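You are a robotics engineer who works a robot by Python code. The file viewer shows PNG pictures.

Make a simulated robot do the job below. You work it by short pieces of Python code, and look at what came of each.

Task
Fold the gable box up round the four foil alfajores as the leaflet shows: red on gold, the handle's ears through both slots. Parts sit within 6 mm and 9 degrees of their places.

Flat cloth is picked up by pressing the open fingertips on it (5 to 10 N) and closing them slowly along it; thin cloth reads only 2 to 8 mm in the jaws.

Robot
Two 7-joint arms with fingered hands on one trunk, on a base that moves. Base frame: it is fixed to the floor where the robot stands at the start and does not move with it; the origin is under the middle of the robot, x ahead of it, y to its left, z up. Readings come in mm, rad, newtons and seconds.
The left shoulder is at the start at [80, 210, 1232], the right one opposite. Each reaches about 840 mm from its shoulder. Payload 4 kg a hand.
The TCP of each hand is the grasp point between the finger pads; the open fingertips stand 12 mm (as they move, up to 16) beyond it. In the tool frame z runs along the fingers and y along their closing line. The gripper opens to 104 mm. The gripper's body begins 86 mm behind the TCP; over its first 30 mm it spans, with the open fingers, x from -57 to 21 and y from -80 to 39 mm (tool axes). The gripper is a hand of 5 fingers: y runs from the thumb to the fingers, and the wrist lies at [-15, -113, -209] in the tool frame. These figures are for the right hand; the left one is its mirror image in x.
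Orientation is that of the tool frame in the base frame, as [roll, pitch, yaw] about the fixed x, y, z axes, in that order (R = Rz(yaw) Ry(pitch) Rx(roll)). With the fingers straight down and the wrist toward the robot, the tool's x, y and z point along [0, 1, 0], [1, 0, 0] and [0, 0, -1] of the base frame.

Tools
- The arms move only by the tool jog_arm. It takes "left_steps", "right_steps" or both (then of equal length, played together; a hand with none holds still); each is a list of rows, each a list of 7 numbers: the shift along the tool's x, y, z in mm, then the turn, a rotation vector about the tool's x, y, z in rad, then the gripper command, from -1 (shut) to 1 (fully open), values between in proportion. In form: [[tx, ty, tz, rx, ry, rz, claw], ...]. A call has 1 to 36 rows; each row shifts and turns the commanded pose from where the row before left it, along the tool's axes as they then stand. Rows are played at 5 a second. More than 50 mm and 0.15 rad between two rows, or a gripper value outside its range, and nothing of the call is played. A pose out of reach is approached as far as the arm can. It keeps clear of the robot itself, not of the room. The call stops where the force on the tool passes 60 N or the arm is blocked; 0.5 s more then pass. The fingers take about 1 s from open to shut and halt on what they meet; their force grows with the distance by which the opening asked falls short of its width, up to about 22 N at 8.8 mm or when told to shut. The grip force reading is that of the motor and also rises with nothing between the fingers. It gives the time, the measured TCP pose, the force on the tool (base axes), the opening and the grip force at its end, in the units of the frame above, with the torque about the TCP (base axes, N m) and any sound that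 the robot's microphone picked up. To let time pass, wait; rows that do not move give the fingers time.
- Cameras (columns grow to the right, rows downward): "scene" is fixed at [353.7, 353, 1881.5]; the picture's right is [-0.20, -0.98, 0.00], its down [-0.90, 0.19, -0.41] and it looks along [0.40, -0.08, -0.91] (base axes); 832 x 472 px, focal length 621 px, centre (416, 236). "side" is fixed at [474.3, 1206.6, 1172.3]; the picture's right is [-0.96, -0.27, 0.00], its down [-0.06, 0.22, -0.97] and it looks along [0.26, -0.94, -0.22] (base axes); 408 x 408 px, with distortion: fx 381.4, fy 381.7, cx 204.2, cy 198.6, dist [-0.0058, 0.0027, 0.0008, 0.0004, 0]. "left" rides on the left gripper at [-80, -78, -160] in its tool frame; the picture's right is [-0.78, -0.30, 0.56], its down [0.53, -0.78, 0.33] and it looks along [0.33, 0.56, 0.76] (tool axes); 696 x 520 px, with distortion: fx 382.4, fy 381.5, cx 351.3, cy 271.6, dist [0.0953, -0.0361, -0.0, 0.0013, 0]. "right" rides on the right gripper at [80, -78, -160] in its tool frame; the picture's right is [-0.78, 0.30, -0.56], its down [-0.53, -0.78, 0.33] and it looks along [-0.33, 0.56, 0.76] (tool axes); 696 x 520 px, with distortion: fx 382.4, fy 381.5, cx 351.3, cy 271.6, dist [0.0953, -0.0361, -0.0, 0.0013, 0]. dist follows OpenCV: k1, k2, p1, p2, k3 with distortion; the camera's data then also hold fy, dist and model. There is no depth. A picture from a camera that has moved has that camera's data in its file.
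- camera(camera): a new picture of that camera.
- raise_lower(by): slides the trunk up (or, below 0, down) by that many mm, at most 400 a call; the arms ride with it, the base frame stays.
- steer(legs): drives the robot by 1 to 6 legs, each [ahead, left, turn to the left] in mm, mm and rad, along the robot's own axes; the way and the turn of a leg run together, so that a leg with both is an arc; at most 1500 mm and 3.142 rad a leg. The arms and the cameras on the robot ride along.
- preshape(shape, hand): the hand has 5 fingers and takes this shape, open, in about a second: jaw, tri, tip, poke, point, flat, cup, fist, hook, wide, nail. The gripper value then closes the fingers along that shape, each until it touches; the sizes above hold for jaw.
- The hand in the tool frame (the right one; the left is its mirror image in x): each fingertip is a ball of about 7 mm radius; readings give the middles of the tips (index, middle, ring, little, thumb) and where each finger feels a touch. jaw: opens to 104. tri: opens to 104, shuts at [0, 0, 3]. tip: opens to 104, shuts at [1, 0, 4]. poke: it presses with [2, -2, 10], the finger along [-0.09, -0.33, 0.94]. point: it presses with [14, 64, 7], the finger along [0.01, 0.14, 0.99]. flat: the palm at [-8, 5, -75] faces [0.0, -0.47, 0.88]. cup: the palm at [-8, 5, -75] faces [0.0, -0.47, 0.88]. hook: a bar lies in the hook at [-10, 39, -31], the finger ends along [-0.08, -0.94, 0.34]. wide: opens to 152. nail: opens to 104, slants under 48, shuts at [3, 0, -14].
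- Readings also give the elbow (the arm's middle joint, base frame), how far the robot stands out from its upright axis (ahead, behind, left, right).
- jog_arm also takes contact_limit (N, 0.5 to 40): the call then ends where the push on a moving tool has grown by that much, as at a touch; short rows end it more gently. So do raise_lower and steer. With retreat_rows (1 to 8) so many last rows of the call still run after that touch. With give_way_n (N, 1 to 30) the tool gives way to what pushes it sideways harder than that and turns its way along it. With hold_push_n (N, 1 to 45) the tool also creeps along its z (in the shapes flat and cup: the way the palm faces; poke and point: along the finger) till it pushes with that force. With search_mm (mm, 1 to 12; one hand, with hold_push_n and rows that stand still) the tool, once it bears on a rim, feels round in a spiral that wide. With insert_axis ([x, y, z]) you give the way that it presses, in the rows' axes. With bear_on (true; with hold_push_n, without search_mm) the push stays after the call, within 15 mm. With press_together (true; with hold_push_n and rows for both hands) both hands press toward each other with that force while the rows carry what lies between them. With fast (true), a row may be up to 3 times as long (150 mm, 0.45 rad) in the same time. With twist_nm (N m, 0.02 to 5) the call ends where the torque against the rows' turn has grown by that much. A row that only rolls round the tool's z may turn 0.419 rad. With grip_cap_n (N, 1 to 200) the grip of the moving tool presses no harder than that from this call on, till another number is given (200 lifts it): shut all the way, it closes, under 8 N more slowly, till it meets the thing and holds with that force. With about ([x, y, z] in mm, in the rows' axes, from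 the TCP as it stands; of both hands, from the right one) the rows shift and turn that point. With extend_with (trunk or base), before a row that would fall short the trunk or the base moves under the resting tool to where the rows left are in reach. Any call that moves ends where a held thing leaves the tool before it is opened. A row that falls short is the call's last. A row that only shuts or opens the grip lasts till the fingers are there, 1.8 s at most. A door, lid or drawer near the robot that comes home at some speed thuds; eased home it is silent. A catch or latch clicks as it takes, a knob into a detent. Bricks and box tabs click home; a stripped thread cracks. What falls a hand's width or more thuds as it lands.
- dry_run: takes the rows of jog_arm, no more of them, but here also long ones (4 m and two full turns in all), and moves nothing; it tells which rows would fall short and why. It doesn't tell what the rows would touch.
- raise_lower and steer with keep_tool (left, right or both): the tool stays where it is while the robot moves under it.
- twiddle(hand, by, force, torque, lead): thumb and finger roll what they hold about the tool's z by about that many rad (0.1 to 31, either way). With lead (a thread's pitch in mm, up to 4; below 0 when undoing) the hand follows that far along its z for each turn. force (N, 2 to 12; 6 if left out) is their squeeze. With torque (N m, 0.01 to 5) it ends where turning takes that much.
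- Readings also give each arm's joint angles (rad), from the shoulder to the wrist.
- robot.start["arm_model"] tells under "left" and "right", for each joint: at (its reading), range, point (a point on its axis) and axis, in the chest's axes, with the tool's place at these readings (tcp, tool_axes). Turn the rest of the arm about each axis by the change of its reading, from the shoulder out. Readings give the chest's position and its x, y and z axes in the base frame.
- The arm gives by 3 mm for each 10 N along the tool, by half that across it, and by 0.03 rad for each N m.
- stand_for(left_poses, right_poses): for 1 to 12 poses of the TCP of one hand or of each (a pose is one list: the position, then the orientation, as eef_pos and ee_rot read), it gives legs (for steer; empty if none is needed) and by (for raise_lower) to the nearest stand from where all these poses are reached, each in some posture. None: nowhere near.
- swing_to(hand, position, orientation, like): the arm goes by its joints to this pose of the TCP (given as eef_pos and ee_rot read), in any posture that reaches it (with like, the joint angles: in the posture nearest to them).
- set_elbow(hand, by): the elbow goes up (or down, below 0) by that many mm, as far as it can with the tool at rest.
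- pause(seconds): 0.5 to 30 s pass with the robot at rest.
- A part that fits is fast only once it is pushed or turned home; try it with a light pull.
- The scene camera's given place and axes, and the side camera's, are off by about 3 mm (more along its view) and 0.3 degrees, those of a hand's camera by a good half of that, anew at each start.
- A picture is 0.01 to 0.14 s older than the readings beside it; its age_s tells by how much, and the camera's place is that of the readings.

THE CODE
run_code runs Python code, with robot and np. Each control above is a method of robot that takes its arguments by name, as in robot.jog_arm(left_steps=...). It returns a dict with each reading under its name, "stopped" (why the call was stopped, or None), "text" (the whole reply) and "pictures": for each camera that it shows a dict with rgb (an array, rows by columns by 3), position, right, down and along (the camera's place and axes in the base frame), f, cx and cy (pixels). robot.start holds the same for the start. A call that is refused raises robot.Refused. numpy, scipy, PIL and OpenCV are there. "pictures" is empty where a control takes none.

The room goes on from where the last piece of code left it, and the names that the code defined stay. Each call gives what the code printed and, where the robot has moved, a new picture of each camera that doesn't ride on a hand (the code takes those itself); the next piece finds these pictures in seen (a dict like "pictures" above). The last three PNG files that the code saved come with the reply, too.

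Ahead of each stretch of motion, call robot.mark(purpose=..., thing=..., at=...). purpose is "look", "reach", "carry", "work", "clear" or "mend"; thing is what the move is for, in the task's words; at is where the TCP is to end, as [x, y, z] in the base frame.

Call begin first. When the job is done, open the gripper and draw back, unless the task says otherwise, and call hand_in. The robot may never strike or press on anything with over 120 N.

Request:
begin()

```text
The code runs in /workdir/runs/start0.
clock: 0.0
left_eef_pos: [367.8, 330.8, 1137.6]
left_ee_rot: [3.141, 0.003, 1.571]
left_force: [0.7, 1.1, -0.6]
left_torque: [0.02, 0.01, 0.04]
left_finger_gap: 103.7
left_finger_force: 0.1
left_shape: jaw
left_fingertips: [[-6.1, 57.1, 3.4], [12.0, 58.7, 3.7], [28.1, 59.8, -0.2], [43.0, 56.4, -19.0], [0.0, -58.6, 1.9]]
left_joint angles: [-1.848, -1.161, 2.519, 2.168, 1.26, -2.012, 0.422]
left_elbow: [140.8, 470.7, 1100.3]
right_eef_pos: [553.3, -41.8, 1076.8]
right_ee_rot: [-3.14, 0.002, 1.571]
right_force: [0.2, 0.7, -0.2]
right_torque: [0.03, -0.02, 0.02]
right_finger_gap: 103.7
right_finger_force: 0.0
right_shape: jaw
right_fingertips: [[5.5, 58.3, 2.8], [-11.0, 59.0, 4.2], [-27.8, 58.2, -0.2], [-43.3, 57.2, -19.4], [-0.4, -59.3, 2.1]]
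right_joint angles: [-0.48, 0.916, 0.106, 1.593, -0.332, -1.873, 0.185]
right_elbow: [280.3, -105.2, 1033.7]
trunk travel left (down, up): [-607.0, 233.0]
robot x, y, heading: [-2.6, -1.7, -0.002]
stands out: [628.0, 270.0, 546.0, 295.0]
chest position: [3.0, 1.4, 1233.3]
chest axes: [[1.0, 0.0, -0.0023], [0.0, 1.0, -0.0013], [0.0023, 0.0013, 1.0]]
at 0 s; pictures: scene, side
```

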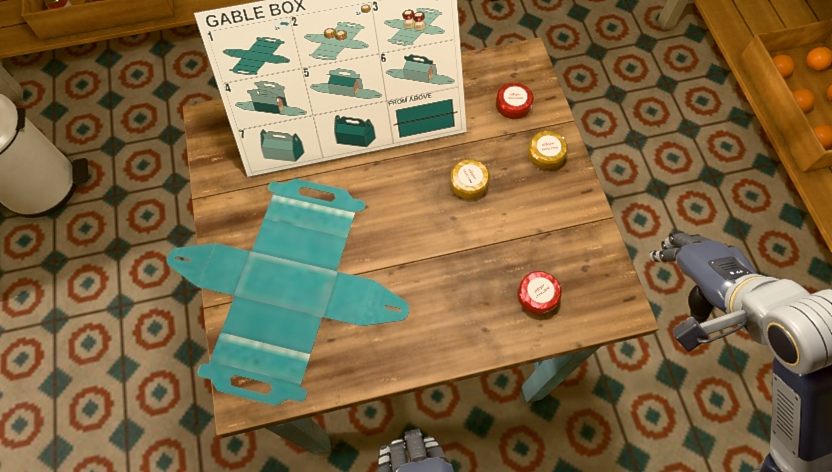

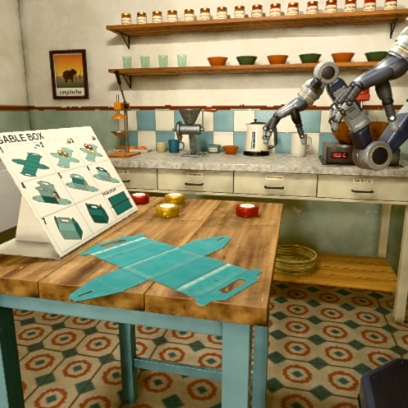

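```python
from PIL import Image
import cv2, json
print(robot.start.keys())
P=robot.start['pictures']
for k,v in P.items():
    print(k,{a:b for a,b in v.items() if a!='rgb'})
sc=P['scene']['rgb']
Image.fromarray(sc[0:190,185:480]).resize((1475,950),Image.LANCZOS).save('a.png')
Image.fromarray(sc[160:420,150:430]).resize((1260,1170),Image.LANCZOS).save('b.png')
Image.fromarray(P['side']['rgb'][110:330,0:290]).resize((1450,1100),Image.LANCZOS).save('c.png')
print(robot.start['arm_model'])
```

```text
dict_keys(['stopped', 'text', 'clock', 'left_eef_pos', 'left_ee_rot', 'left_force', 'left_torque', 'left_finger_gap', 'left_finger_force', 'left_shape', 'left_fingertips', 'left_joint angles', 'left_elbow', 'right_eef_pos', 'right_ee_rot', 'right_force', 'right_torque', 'right_finger_gap', 'right_finger_force', 'right_shape', 'right_fingertips', 'right_joint angles', 'right_elbow', 'trunk travel left (down, up)', 'robot x, y, heading', 'stands out', 'chest position', 'chest axes', 'pictures', 'arm_model'])
scene {'position': array([ 353.7,  353. , 1881.5]), 'right': array([-0.2026, -0.9793,  0.    ]), 'down': array([-0.8951,  0.1852, -0.4055]), 'along': array([ 0.3971, -0.0821, -0.9141]), 'f': 621.4, 'cx': 416.0, 'cy': 236.0, 'age_s': 0.075}
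right {'position': array([ 474.6,   39.5, 1237.6]), 'right': array([ 0.2959, -0.7751,  0.5582]), 'down': array([-0.7774, -0.5349, -0.3307]), 'along': array([ 0.5549, -0.3361, -0.761 ]), 'f': 382.4, 'cx': 351.3, 'cy': 271.6, 'fy': 381.5, 'dist': array([ 0.0953, -0.0361, -0.    ,  0.0013,  0.    ]), 'model': 'radial', 'age_s': 0.037}
left {'position': array([ 288.7,  251.9, 1299.4]), 'right': array([-0.2955, -0.7764, -0.5568]), 'down': array([-0.7747,  0.5357, -0.336 ]), 'along': array([ 0.5591,  0.3321, -0.7598]), 'f': 382.4, 'cx': 351.3, 'cy': 271.6, 'fy': 381.5, 'dist': array([ 0.0953, -0.0361, -0.    ,  0.0013,  0.    ]), 'model': 'radial', 'age_s': 0.018}
side {'position': array([ 474.3, 1206.6, 1172.3]), 'right': array([-0.9642, -0.2652,  0.    ]), 'down': array([-0.0594,  0.2161, -0.9745]), 'along': array([ 0.2584, -0.9397, -0.2242]), 'f': 381.4, 'cx': 204.2, 'cy': 198.6, 'fy': 381.7, 'dist': array([-0.0058,  0.0027,  0.0008,  0.0004,  0.    ]), 'model': 'radial', 'age_s': 0.124}
{'left': {'at': [-1.84778, -1.16064, 2.51799, 2.16718, 1.26083, -2.01289, 0.42185], 'range': [[-1.8675, 1.8675], [-1.15192, 2.16421], [-2.56563, 2.56563], [0.03491, 2.56563], [-2.86234, 2.86234], [-2.00713, 2.00713], [-3.00197, 3.00197]], 'point': [[77.0, 208.2, 70.6], [77.2, 208.3, 0.6], [99.8, 287.8, -35.2], [139.7, 470.1, -133.4], [166.2, 418.2, -54.6], [246.8, 342.5, 116.8], [289.3, 342.5, 61.2]], 'axis': [[-0.0023, -0.0013, 1.0], [-0.9619, 0.2735, -0.0019], [-0.2518, -0.8826, 0.3969], [0.7184, -0.4453, -0.5344], [-0.3951, 0.3712, -0.8403], [-0.3262, -0.9118, -0.2494], [-0.6072, -0.0001, 0.7945]], 'slides': [False, False, False, False, False, False, False], 'tcp': [361.7, 327.5, -91.6], 'tool_axes': [[0.0009, 1.0, 0.0009], [1.0, -0.0009, 0.0068], [0.0068, 0.0008, -1.0]]}, 'right': {'at':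 [-0.48014, 0.91717, 0.10699, 1.59383, -0.33109, -1.87291, 0.185], 'range': [[-1.8675, 1.8675], [-1.15192, 2.16421], [-2.56563, 2.56563], [0.03491, 2.56563], [-2.86234, 2.86234], [-2.00713, 2.00713], [-3.00197, 3.00197]], 'point': [[77.0, -211.8, 70.0], [77.2, -211.7, 0.0], [140.6, -178.6, -54.5], [277.1, -105.1, -197.6], [317.2, -95.7, -108.6], [432.9, -60.0, 55.5], [475.3, -60.0, -0.2]], 'axis': [[0.0023, 0.0013, -1.0], [0.4619, -0.8869, -0.0001], [0.7055, 0.3675, -0.606], [0.4019, -0.9117, -0.085], [0.5673, 0.175, 0.8047], [0.1464, -0.983, 0.1106], [0.6048, 0.0005, -0.7963]], 'slides': [False, False, False, False, False, False, False], 'tcp': [547.2, -44.9, -153.2], 'tool_axes': [[0.0001, 1.0, 0.0007], [1.0, -0.0001, 0.0038], [0.0038, 0.0007, -1.0]]}}
at 0 s; pictures: a.png, b.png, c.png
```

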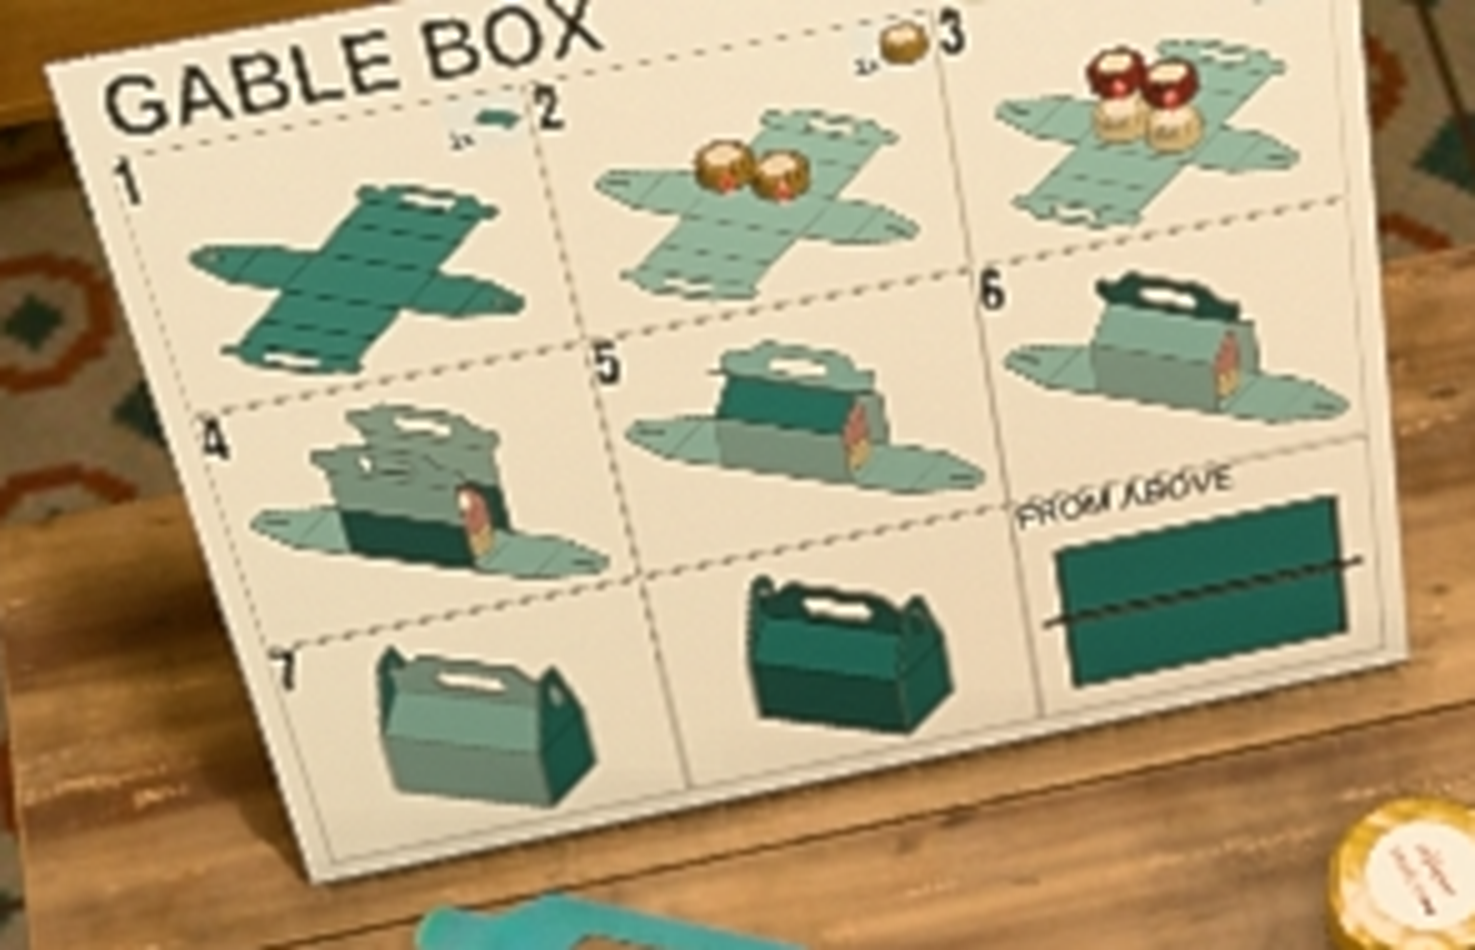

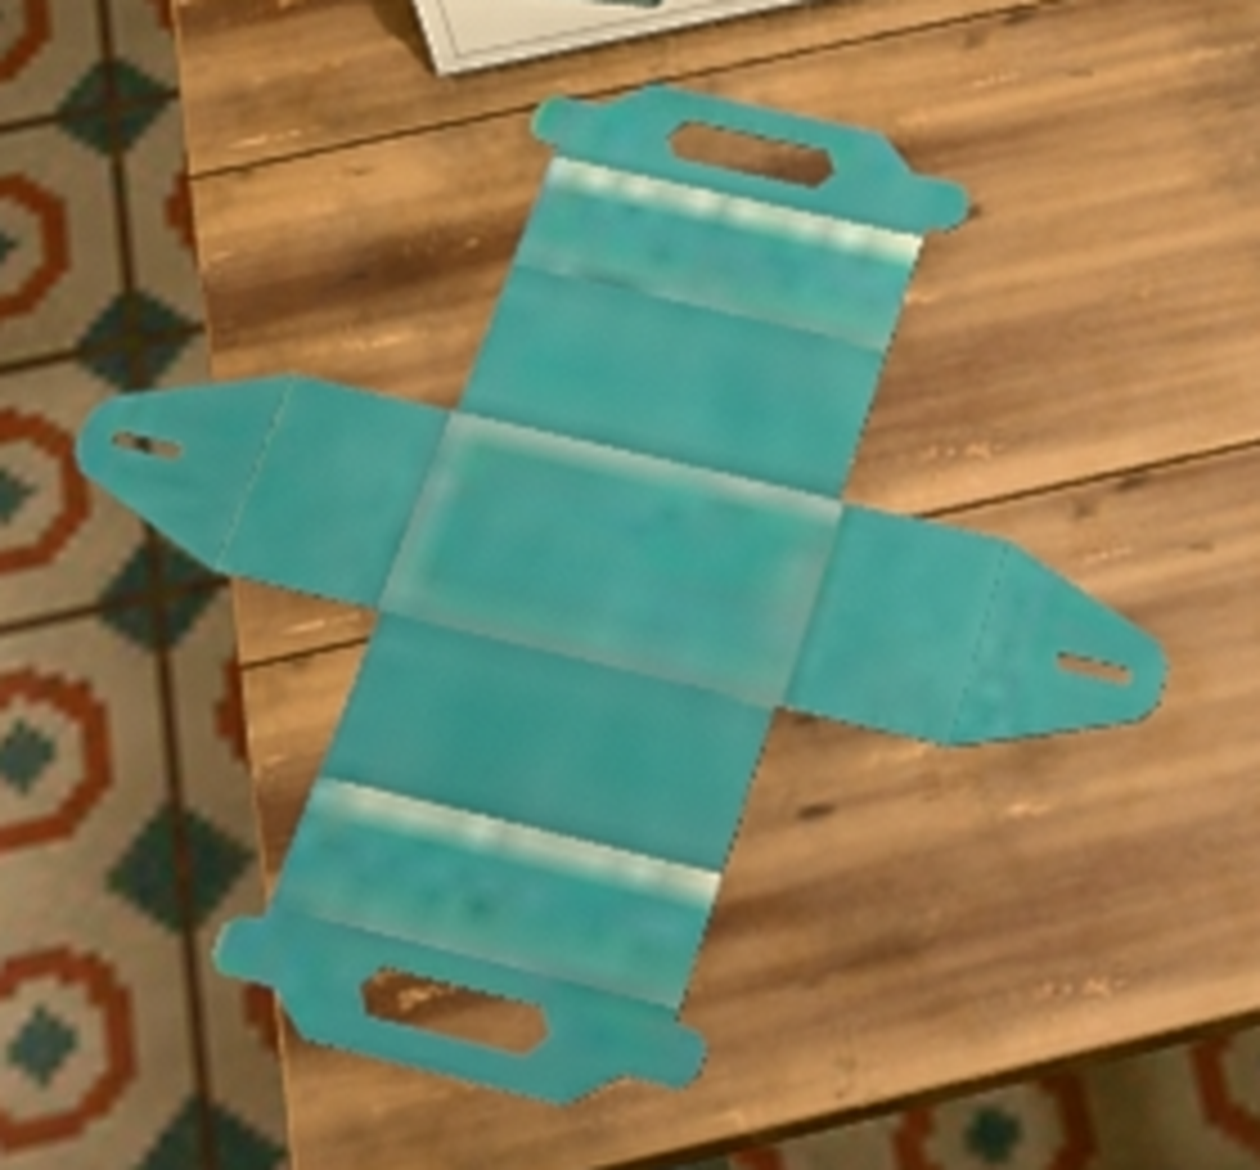

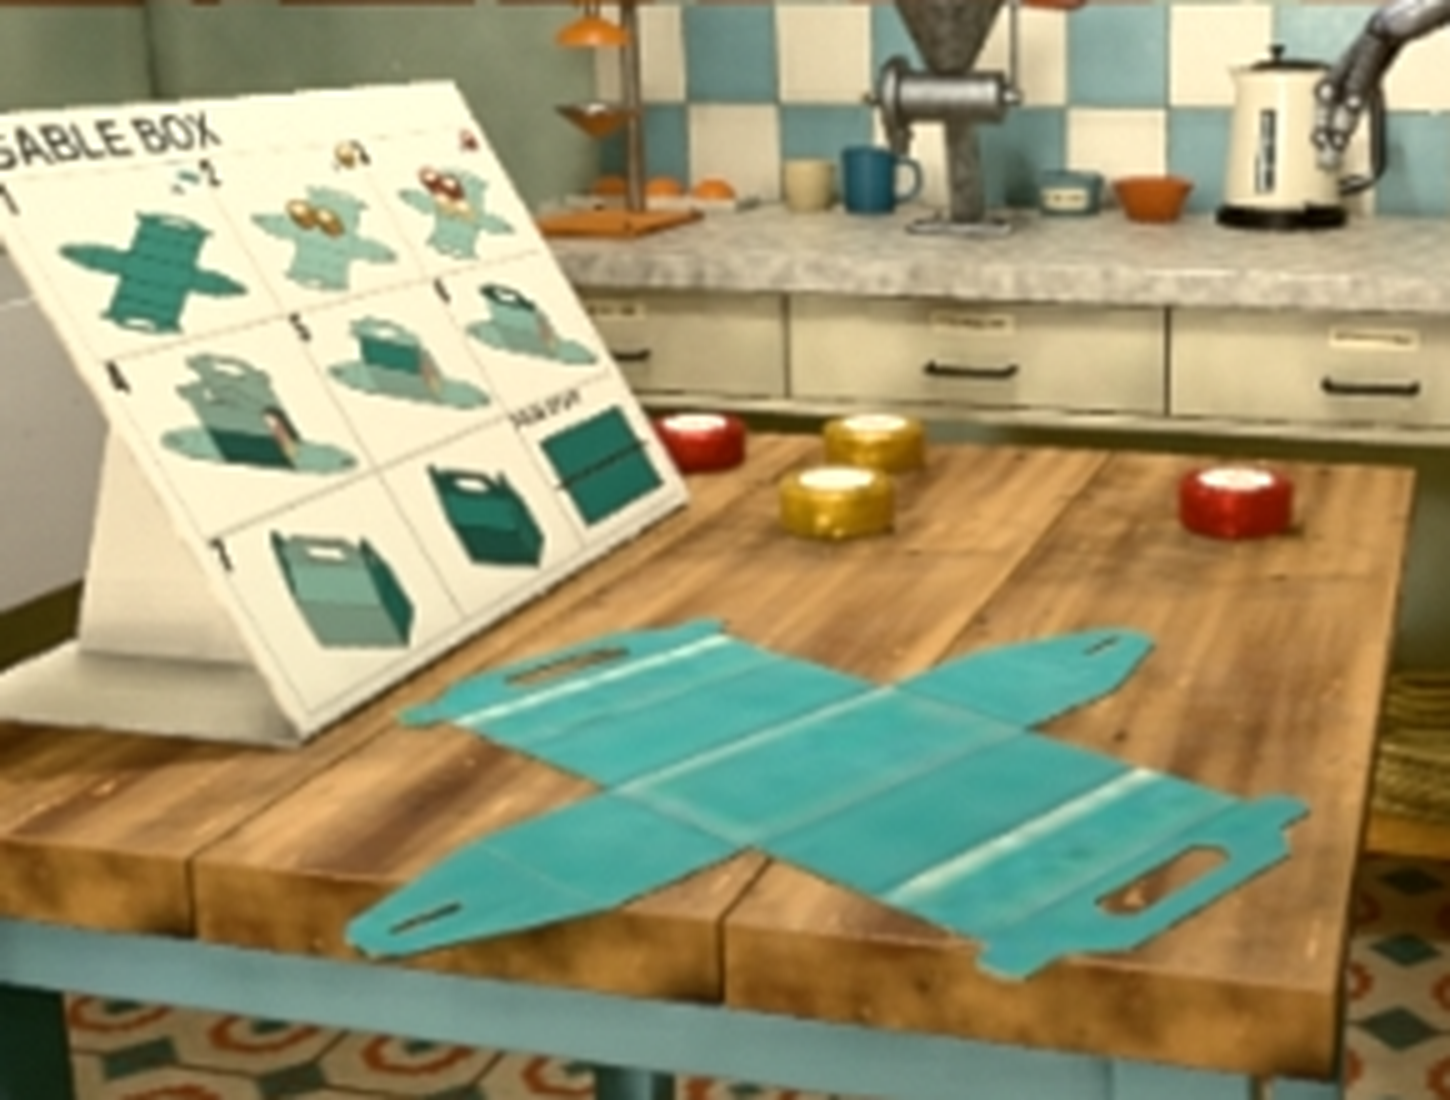

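```python
Image.fromarray(P['left']['rgb']).resize((1392,1040),Image.LANCZOS).save('a.png')
Image.fromarray(P['right']['rgb']).resize((1392,1040),Image.LANCZOS).save('b.png')
Image.fromarray(sc).resize((1664,944),Image.LANCZOS).save('c.png')
```

```text
at 0 s; pictures: a.png, b.png, c.png
```

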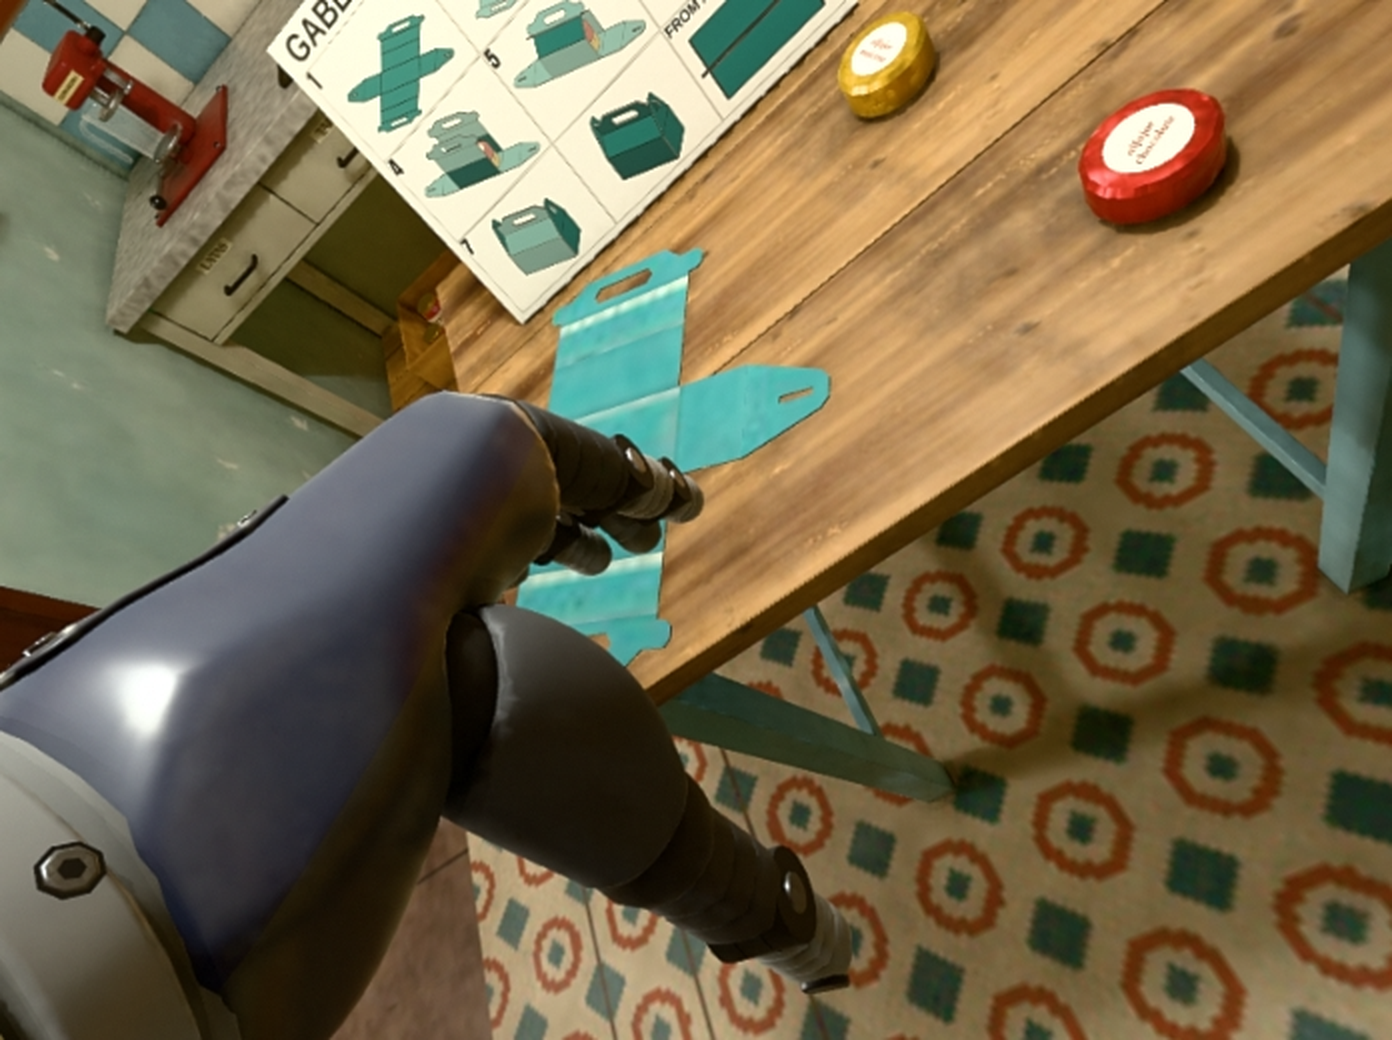

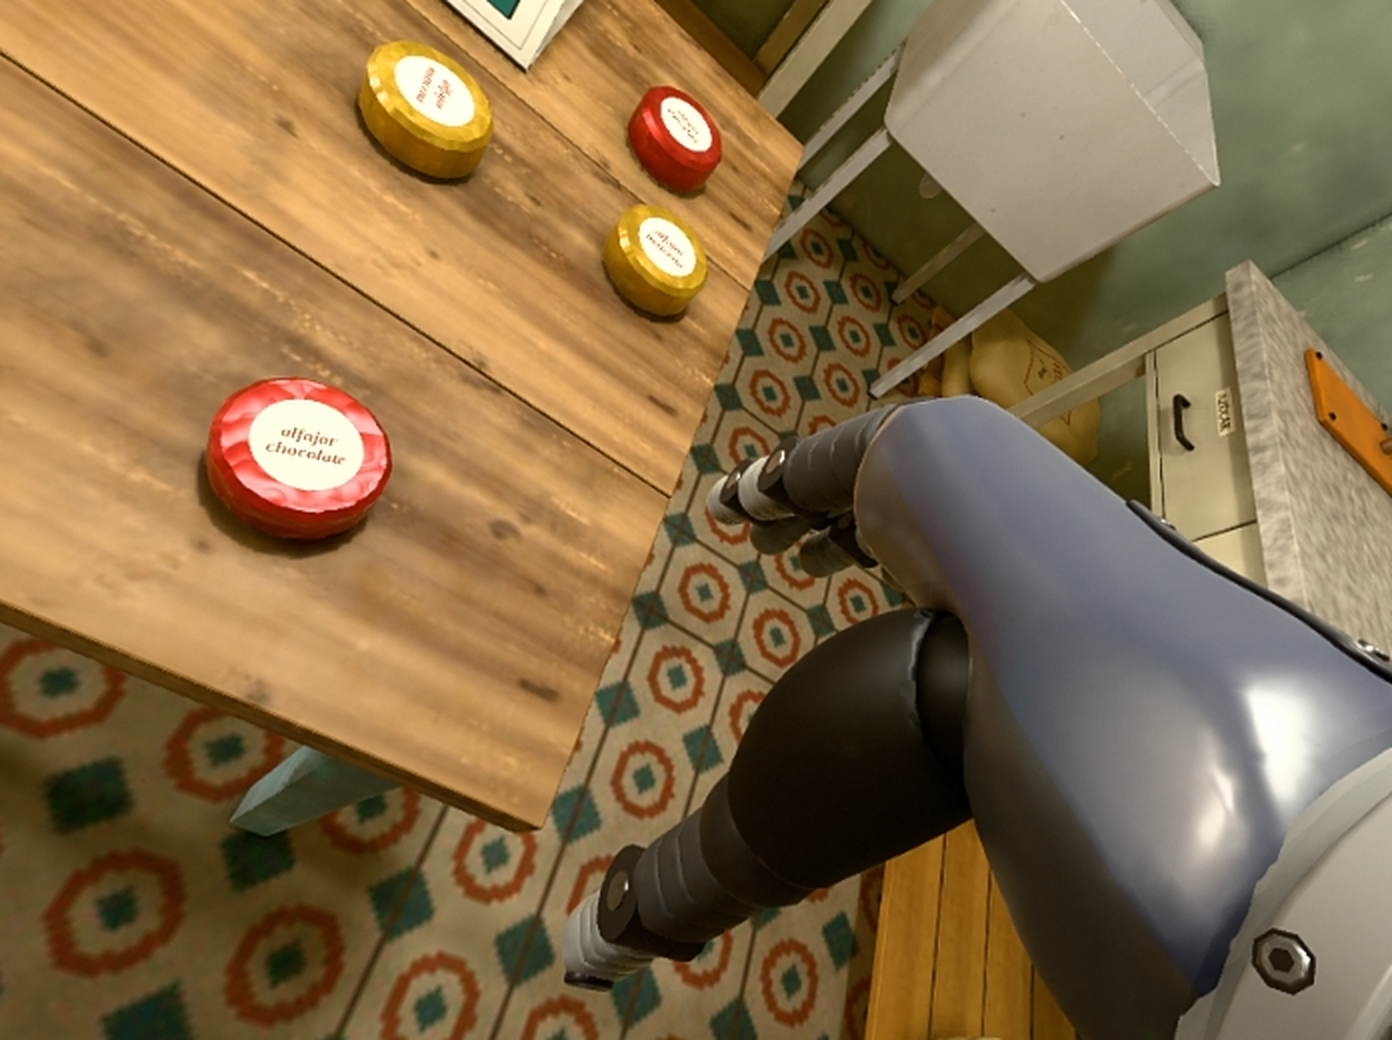

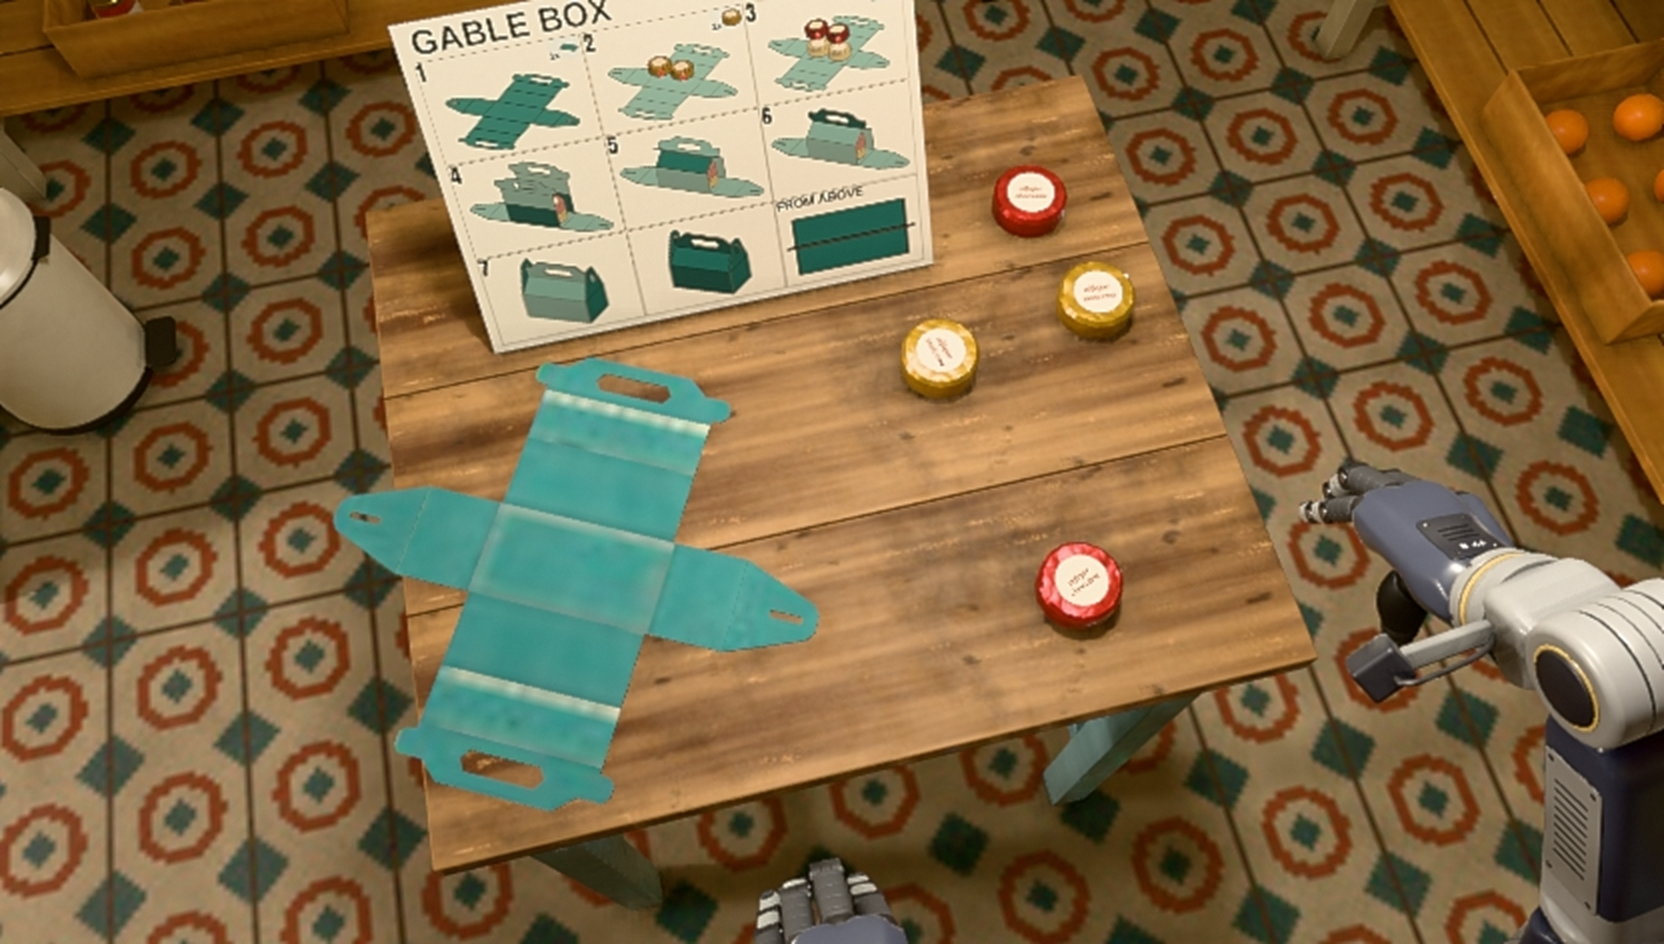

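```python
def Kd(c):
    K=np.array([[c['f'],0,c['cx']],[0,c.get('fy',c['f']),c['cy']],[0,0,1.]])
    d=np.array(c.get('dist',np.zeros(5)),float)
    return K,d
def Rc(c):
    M=np.array([c['right'],c['down'],c['along']],float)
    u,s,vt=np.linalg.svd(M); return u@vt
def ray(c,uv):
    K,d=Kd(c)
    p=cv2.undistortPoints(np.array(uv,float).reshape(-1,1,2),K,d).reshape(2)
    v=Rc(c).T@np.array([p[0],p[1],1.]); return np.array(c['position'],float),v/np.linalg.norm(v)
def proj(c,X):
    K,d=Kd(c); X=np.atleast_2d(np.array(X,float))
    Y=(X-np.array(c['position']))@Rc(c).T
    return cv2.projectPoints(Y.reshape(-1,1,3),np.zeros(3),np.zeros(3),K,d)[0].reshape(-1,2)
def onz(c,uv,z):
    o,v=ray(c,uv); return o+v*(z-o[2])/v[2]
def tri(obs):
    A=np.zeros((3,3));b=np.zeros(3)
    rs=[ray(c,uv) for c,uv in obs]
    for o,v in rs:
        M=np.eye(3)-np.outer(v,v);A+=M;b+=M@o
    X=np.linalg.solve(A,b)
    return X,[round(float(np.linalg.norm(np.cross(X-o,v))),1) for o,v in rs]
np.set_printoptions(precision=1,suppress=True,linewidth=150)
S,L,R_,D=P['scene'],P['left'],P['right'],P['side']
def u2(x,y,s=2,o=(0,0)): return ((x+.5)/s-.5+o[0],(y+.5)/s-.5+o[1])
print('corner',tri([(S,u2(1315,660)),(R_,u2(541,826))]))
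print('far corner',tri([(S,u2(1081,75)),(R_,u2(804,147))]))
print('near left corner',tri([(S,u2(435,869)),(D,u2(1338,990,5,(0,110)))]))
print('leaflet L',tri([(S,u2(496,352)),(L,u2(523,322)),(D,u2(301,738,5,(0,110)))]))
print('leaflet R',tri([(S,u2(933,263)),(R_,u2(526,67)),(D,u2(690,502,5,(0,110)))]))
print('red1',tri([(S,u2(1080,581)),(R_,u2(306,444)),(L,u2(1148,138)),(D,u2(1237,478,5,(0,110)))]))
print('gold1',tri([(S,u2(940,351)),(R_,u2(435,90)),(L,u2(878,49)),(D,u2(836,478,5,(0,110)))]))
print('gold2',tri([(S,u2(1098,291)),(R_,u2(667,246)),(D,u2(874,422,5,(0,110)))]))
print('red2',tri([(S,u2(1031,191)),(R_,u2(688,124)),(D,u2(694,421,5,(0,110)))]))
print('slotR',tri([(S,u2(1093,667,4.5,(150,160))),(L,u2(796,396)),(D,u2(1100,646,5,(0,110)))]))
print('slotL',tri([(S,u2(146,444,4.5,(150,160))),(D,u2(424,917,5,(0,110)))]))
print('hole far',tri([(S,u2(750,154,4.5,(150,160))),(L,u2(622,285)),(D,u2(566,665,5,(0,110)))]))
print('hole near',tri([(S,u2(455,1010,4.5,(150,160))),(D,u2(1162,879,5,(0,110)))]))
```

```text
corner (array([537.9, -76.6, 920.1]), [3.5, 3.5])
far corner (array([1186.8,  -81.4,  863.3]), [3.0, 3.0])
near left corner (array([525.6, 636.6, 861.7]), [0.4, 0.4])
leaflet L (array([979.7, 544.3, 865.4]), [0.5, 0.6, 0.3])
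leaflet R (array([992.8, 124.5, 865.1]), [2.9, 2.8, 1.7])
red1 (array([646.7,  82.3, 892. ]), [2.9, 1.6, 0.5, 1.3])
gold1 (array([883.8, 145.3, 891.4]), [2.1, 1.1, 0.7, 0.9])
gold2 (array([915.6, -12.4, 891.7]), [3.3, 2.6, 1.1])
red2 (array([1037.5,   17.9,  891.6]), [2.6, 2.0, 0.9])
slotR (array([674.5, 328.7, 862.6]), [1.5, 0.7, 1.6])
slotL (array([837.1, 674.2, 863.9]), [0.2, 0.2])
hole far (array([917.3, 425. , 863.5]), [0.6, 0.5, 0.3])
hole near (array([594.1, 577.1, 863.7]), [1.0, 1.0])
at 0 s; pictures: none, as the robot has not moved
```

```python
def rect(c,z,org,ex,ey,xr,yr,s=3):
    xs=np.arange(xr[0],xr[1],1/s); ys=np.arange(yr[1],yr[0],-1/s)
    gx,gy=np.meshgrid(xs,ys)
    X=np.array([org[0],org[1],z])+gx[...,None]*np.array(ex)+gy[...,None]*np.array(ey)
    uv=proj(c,X.reshape(-1,3)).reshape(gx.shape+(2,)).astype(np.float32)
    return cv2.remap(np.ascontiguousarray(c['rgb']),uv[...,0],uv[...,1],cv2.INTER_CUBIC)
ZT=863
cs=[onz(S,u2(*p,4.5,(150,160)),864) for p in [(456,412),(842,503),(782,708),(381,607)]]
for c in cs: print(c)
C=np.mean(cs,0); a=(cs[1]-cs[0]+cs[2]-cs[3])/2; b=(cs[0]-cs[3]+cs[1]-cs[2])/2
print(C,np.linalg.norm(a),np.linalg.norm(b),np.degrees(np.arctan2(a[1],a[0])),np.degrees(np.arctan2(b[1],b[0])))
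ea=a/np.linalg.norm(a); eb=np.cross([0,0,1],ea)
def grid(im,xr,yr,s,st=20):
    im=im.copy()
    for x in range(int(np.ceil(xr[0]/st)*st),xr[1],st):
        X=int((x-xr[0])*s); cv2.line(im,(X,0),(X,12),(255,255,255),1); cv2.putText(im,str(x),(X-10,24),0,0.35,(255,255,255),1)
        for y in range(int(np.ceil(yr[0]/st)*st),yr[1],st):
            cv2.circle(im,(X,int((yr[1]-y)*s)),1,(255,0,0),-1)
    for y in range(int(np.ceil(yr[0]/st)*st),yr[1],st):
        Y=int((yr[1]-y)*s); cv2.line(im,(0,Y),(12,Y),(255,255,255),1); cv2.putText(im,str(y),(14,Y+4),0,0.35,(255,255,255),1)
    return im
xr=(-240,240);yr=(-240,240)
Image.fromarray(grid(rect(S,864,C,ea,eb,xr,yr,2.5),xr,yr,2.5)).save('a.png')
Image.fromarray(grid(rect(D,864,C,ea,eb,xr,yr,2.5),xr,yr,2.5)).save('b.png')
xr=(-700,150);yr=(450,1250)
Image.fromarray(grid(rect(S,863,(0,0),(0,-1,0),(1,0,0),xr,yr,1.4),xr,yr,1.4,50)).save('c.png')
```

```text
[826.2 554.  864. ]
[757.5 410.9 864. ]
[680.6 445.5 864. ]
[751.3 589.9 864. ]
[753.9 500.1 864. ] 159.6712330781755 83.6991172580837 -115.85494648028632 -24.912535114786643
at 0 s; pictures: a.png, b.png, c.png
```

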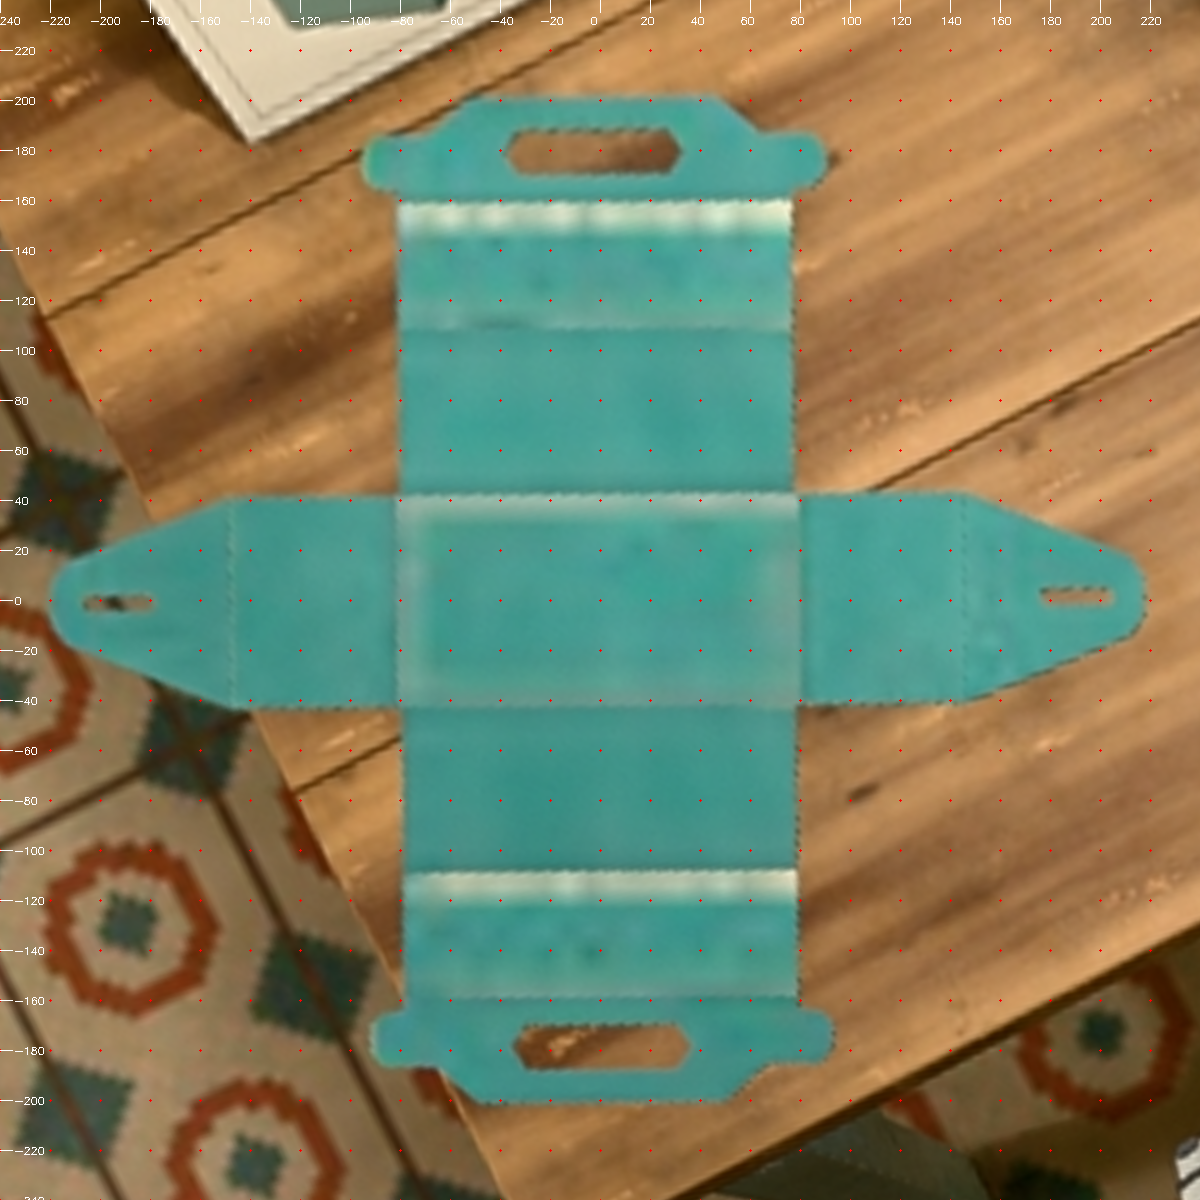

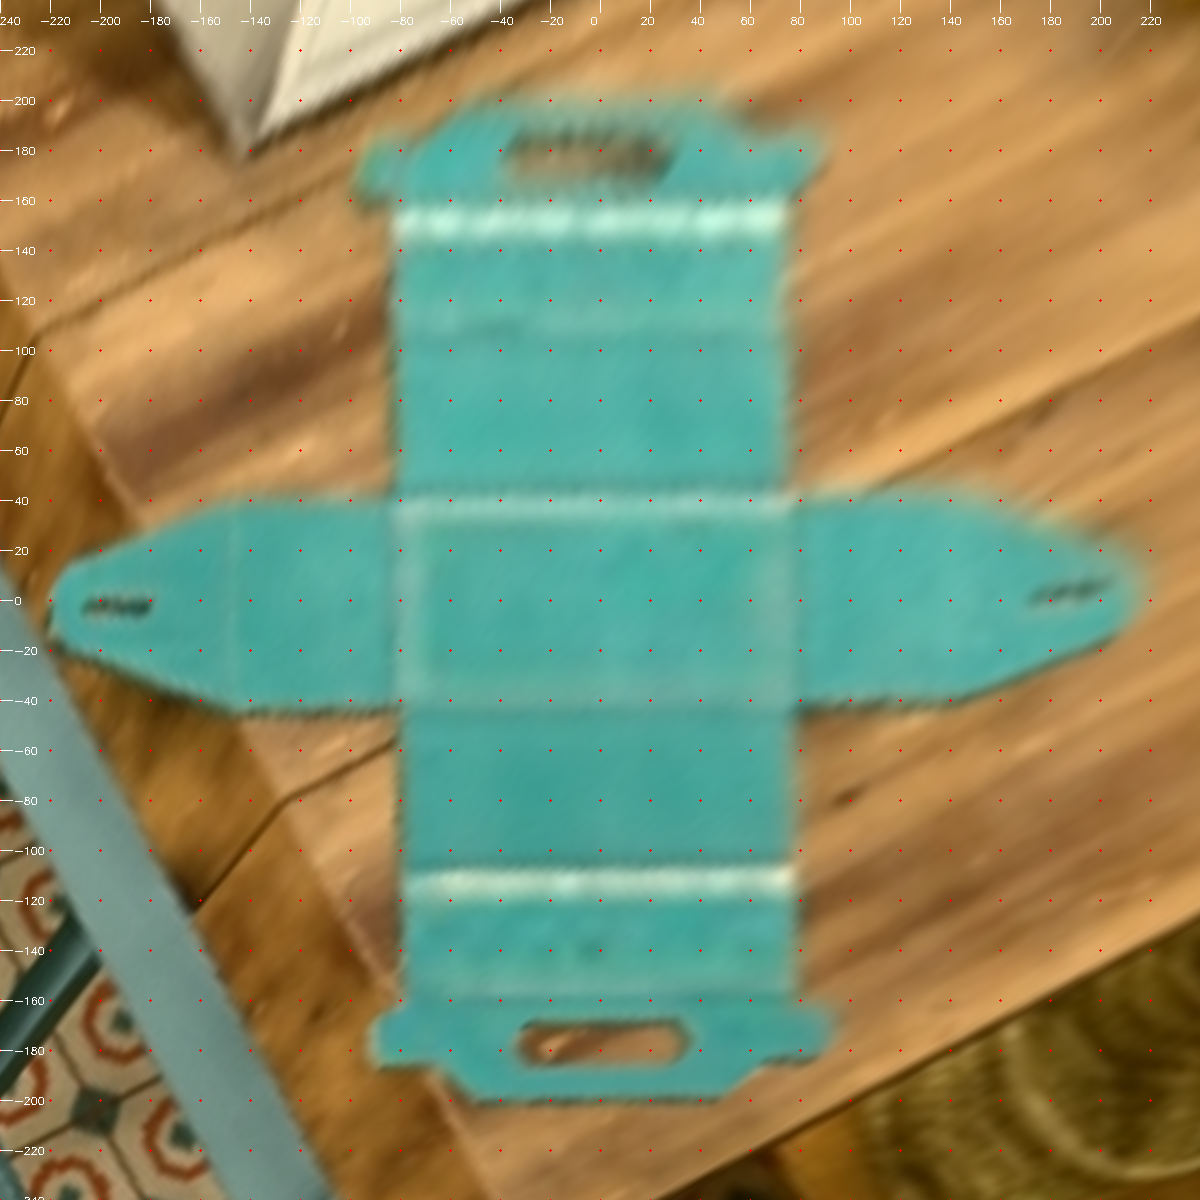

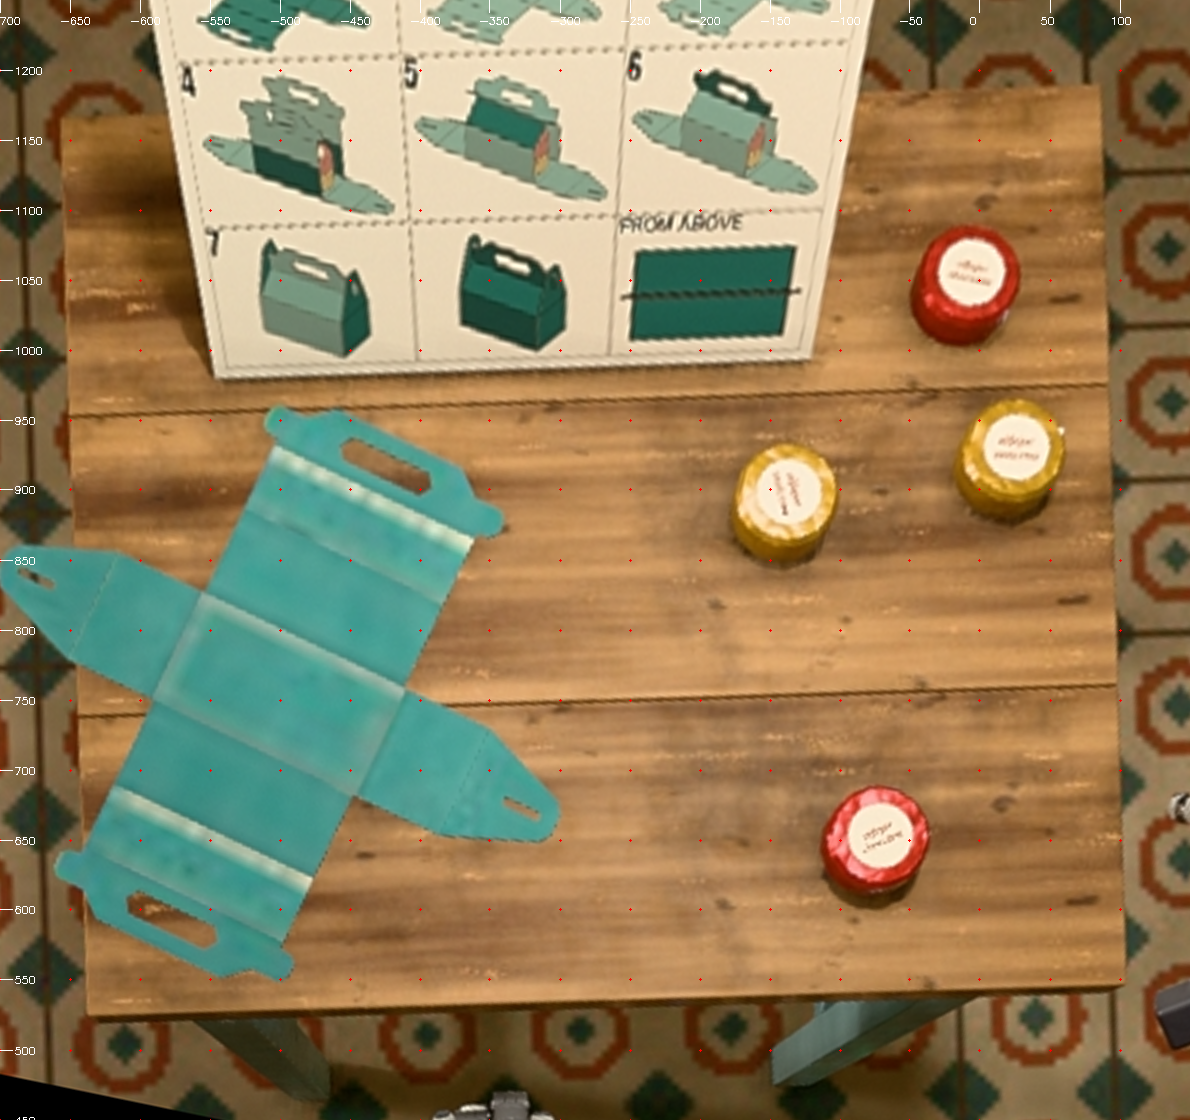

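```python
from scipy.spatial.transform import Rotation as Rot, Slerp
from scipy.optimize import least_squares
AM=robot.start['arm_model']
def fk(side,q,full=False):
    m=AM[side]; Rm=np.eye(3); t=np.zeros(3); pts=[]
    for i in range(7):
        p=np.array(m['point'][i]); ax=np.array(m['axis'][i]); ax=ax/np.linalg.norm(ax)
        pts.append(Rm@p+t)
        Ri=Rot.from_rotvec(ax*(q[i]-m['at'][i])).as_matrix()
        t=t+Rm@(p-Ri@p); Rm=Rm@Ri
    T=np.array(m['tool_axes']).T
    if full: return Rm@np.array(m['tcp'])+t,Rm@T,pts
    return Rm@np.array(m['tcp'])+t,Rm@T
def Rz(a): return Rot.from_euler('z',a).as_matrix()
def ik(side,p,Rt,stand,q0=None,tries=4):
    # stand: x,y,heading,chest z
    Rb=Rz(stand[2]); pc=Rb.T@(np.array(p)-np.array([stand[0],stand[1],stand[3]]))-np.array([6,3,0]); Rc_=Rb.T@Rt
    rg=np.array(AM[side]['range']); best=None; rs=np.random.RandomState(0)
    for k in range(tries):
        qs=np.array(q0 if (q0 is not None and k==0) else rs.uniform(rg[:,0]*.6,rg[:,1]*.6)); qs=np.clip(qs,rg[:,0]+.02,rg[:,1]-.02)
        def f(q):
            a,b=fk(side,q); return np.r_[a-pc,200*Rot.from_matrix(b@Rc_.T).as_rotvec(),0.3*(q-qs)]
        r=least_squares(f,qs,bounds=(rg[:,0]+.01,rg[:,1]-.01),max_nfev=60)
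        e=np.linalg.norm(r.fun[:6])
        if best is None or e<best[0]: best=(e,r.x)
        if e<0.5: break
    return best
# alfajor size
ims=[]
for c in [(646.7,82.3),(883.8,145.3),(915.6,-12.4),(1037.5,17.9)]:
    xr=(-55,55);yr=(-55,55)
    ims.append(np.vstack([grid(rect(cam,891,c,(0,-1,0),(1,0,0),xr,yr,3),xr,yr,3,10) for cam in (S,R_,L)]))
Image.fromarray(np.hstack(ims)).save('a.png')
Image.fromarray(D['rgb']).resize((1224,1224),Image.LANCZOS).save('b.png')
# leaflet rectified
lA=np.array([979.7,544.3,865.4]); lB=np.array([992.8,124.5,865.1])
lT,e=tri([(S,u2(389,26)),(L,u2(268,49))]); print(lT,e)
ex=(lB-lA)/np.linalg.norm(lB-lA); ey=(lT-lA); ey-=ex*(ey@ex); print(np.linalg.norm(ey)); ey/=np.linalg.norm(ey); print(ex,ey*100)
Image.fromarray(rect(S,lA[2],lA,ex,ey,(0,420),(0,300),3.5)).save('c.png')
```

```text
[1133.5  550.3 1124.3] [0.6, 0.6]
301.1656743962284
[ 0. -1. -0.] [51.1  1.5 86. ]
at 0 s; pictures: a.png, b.png, c.png
```

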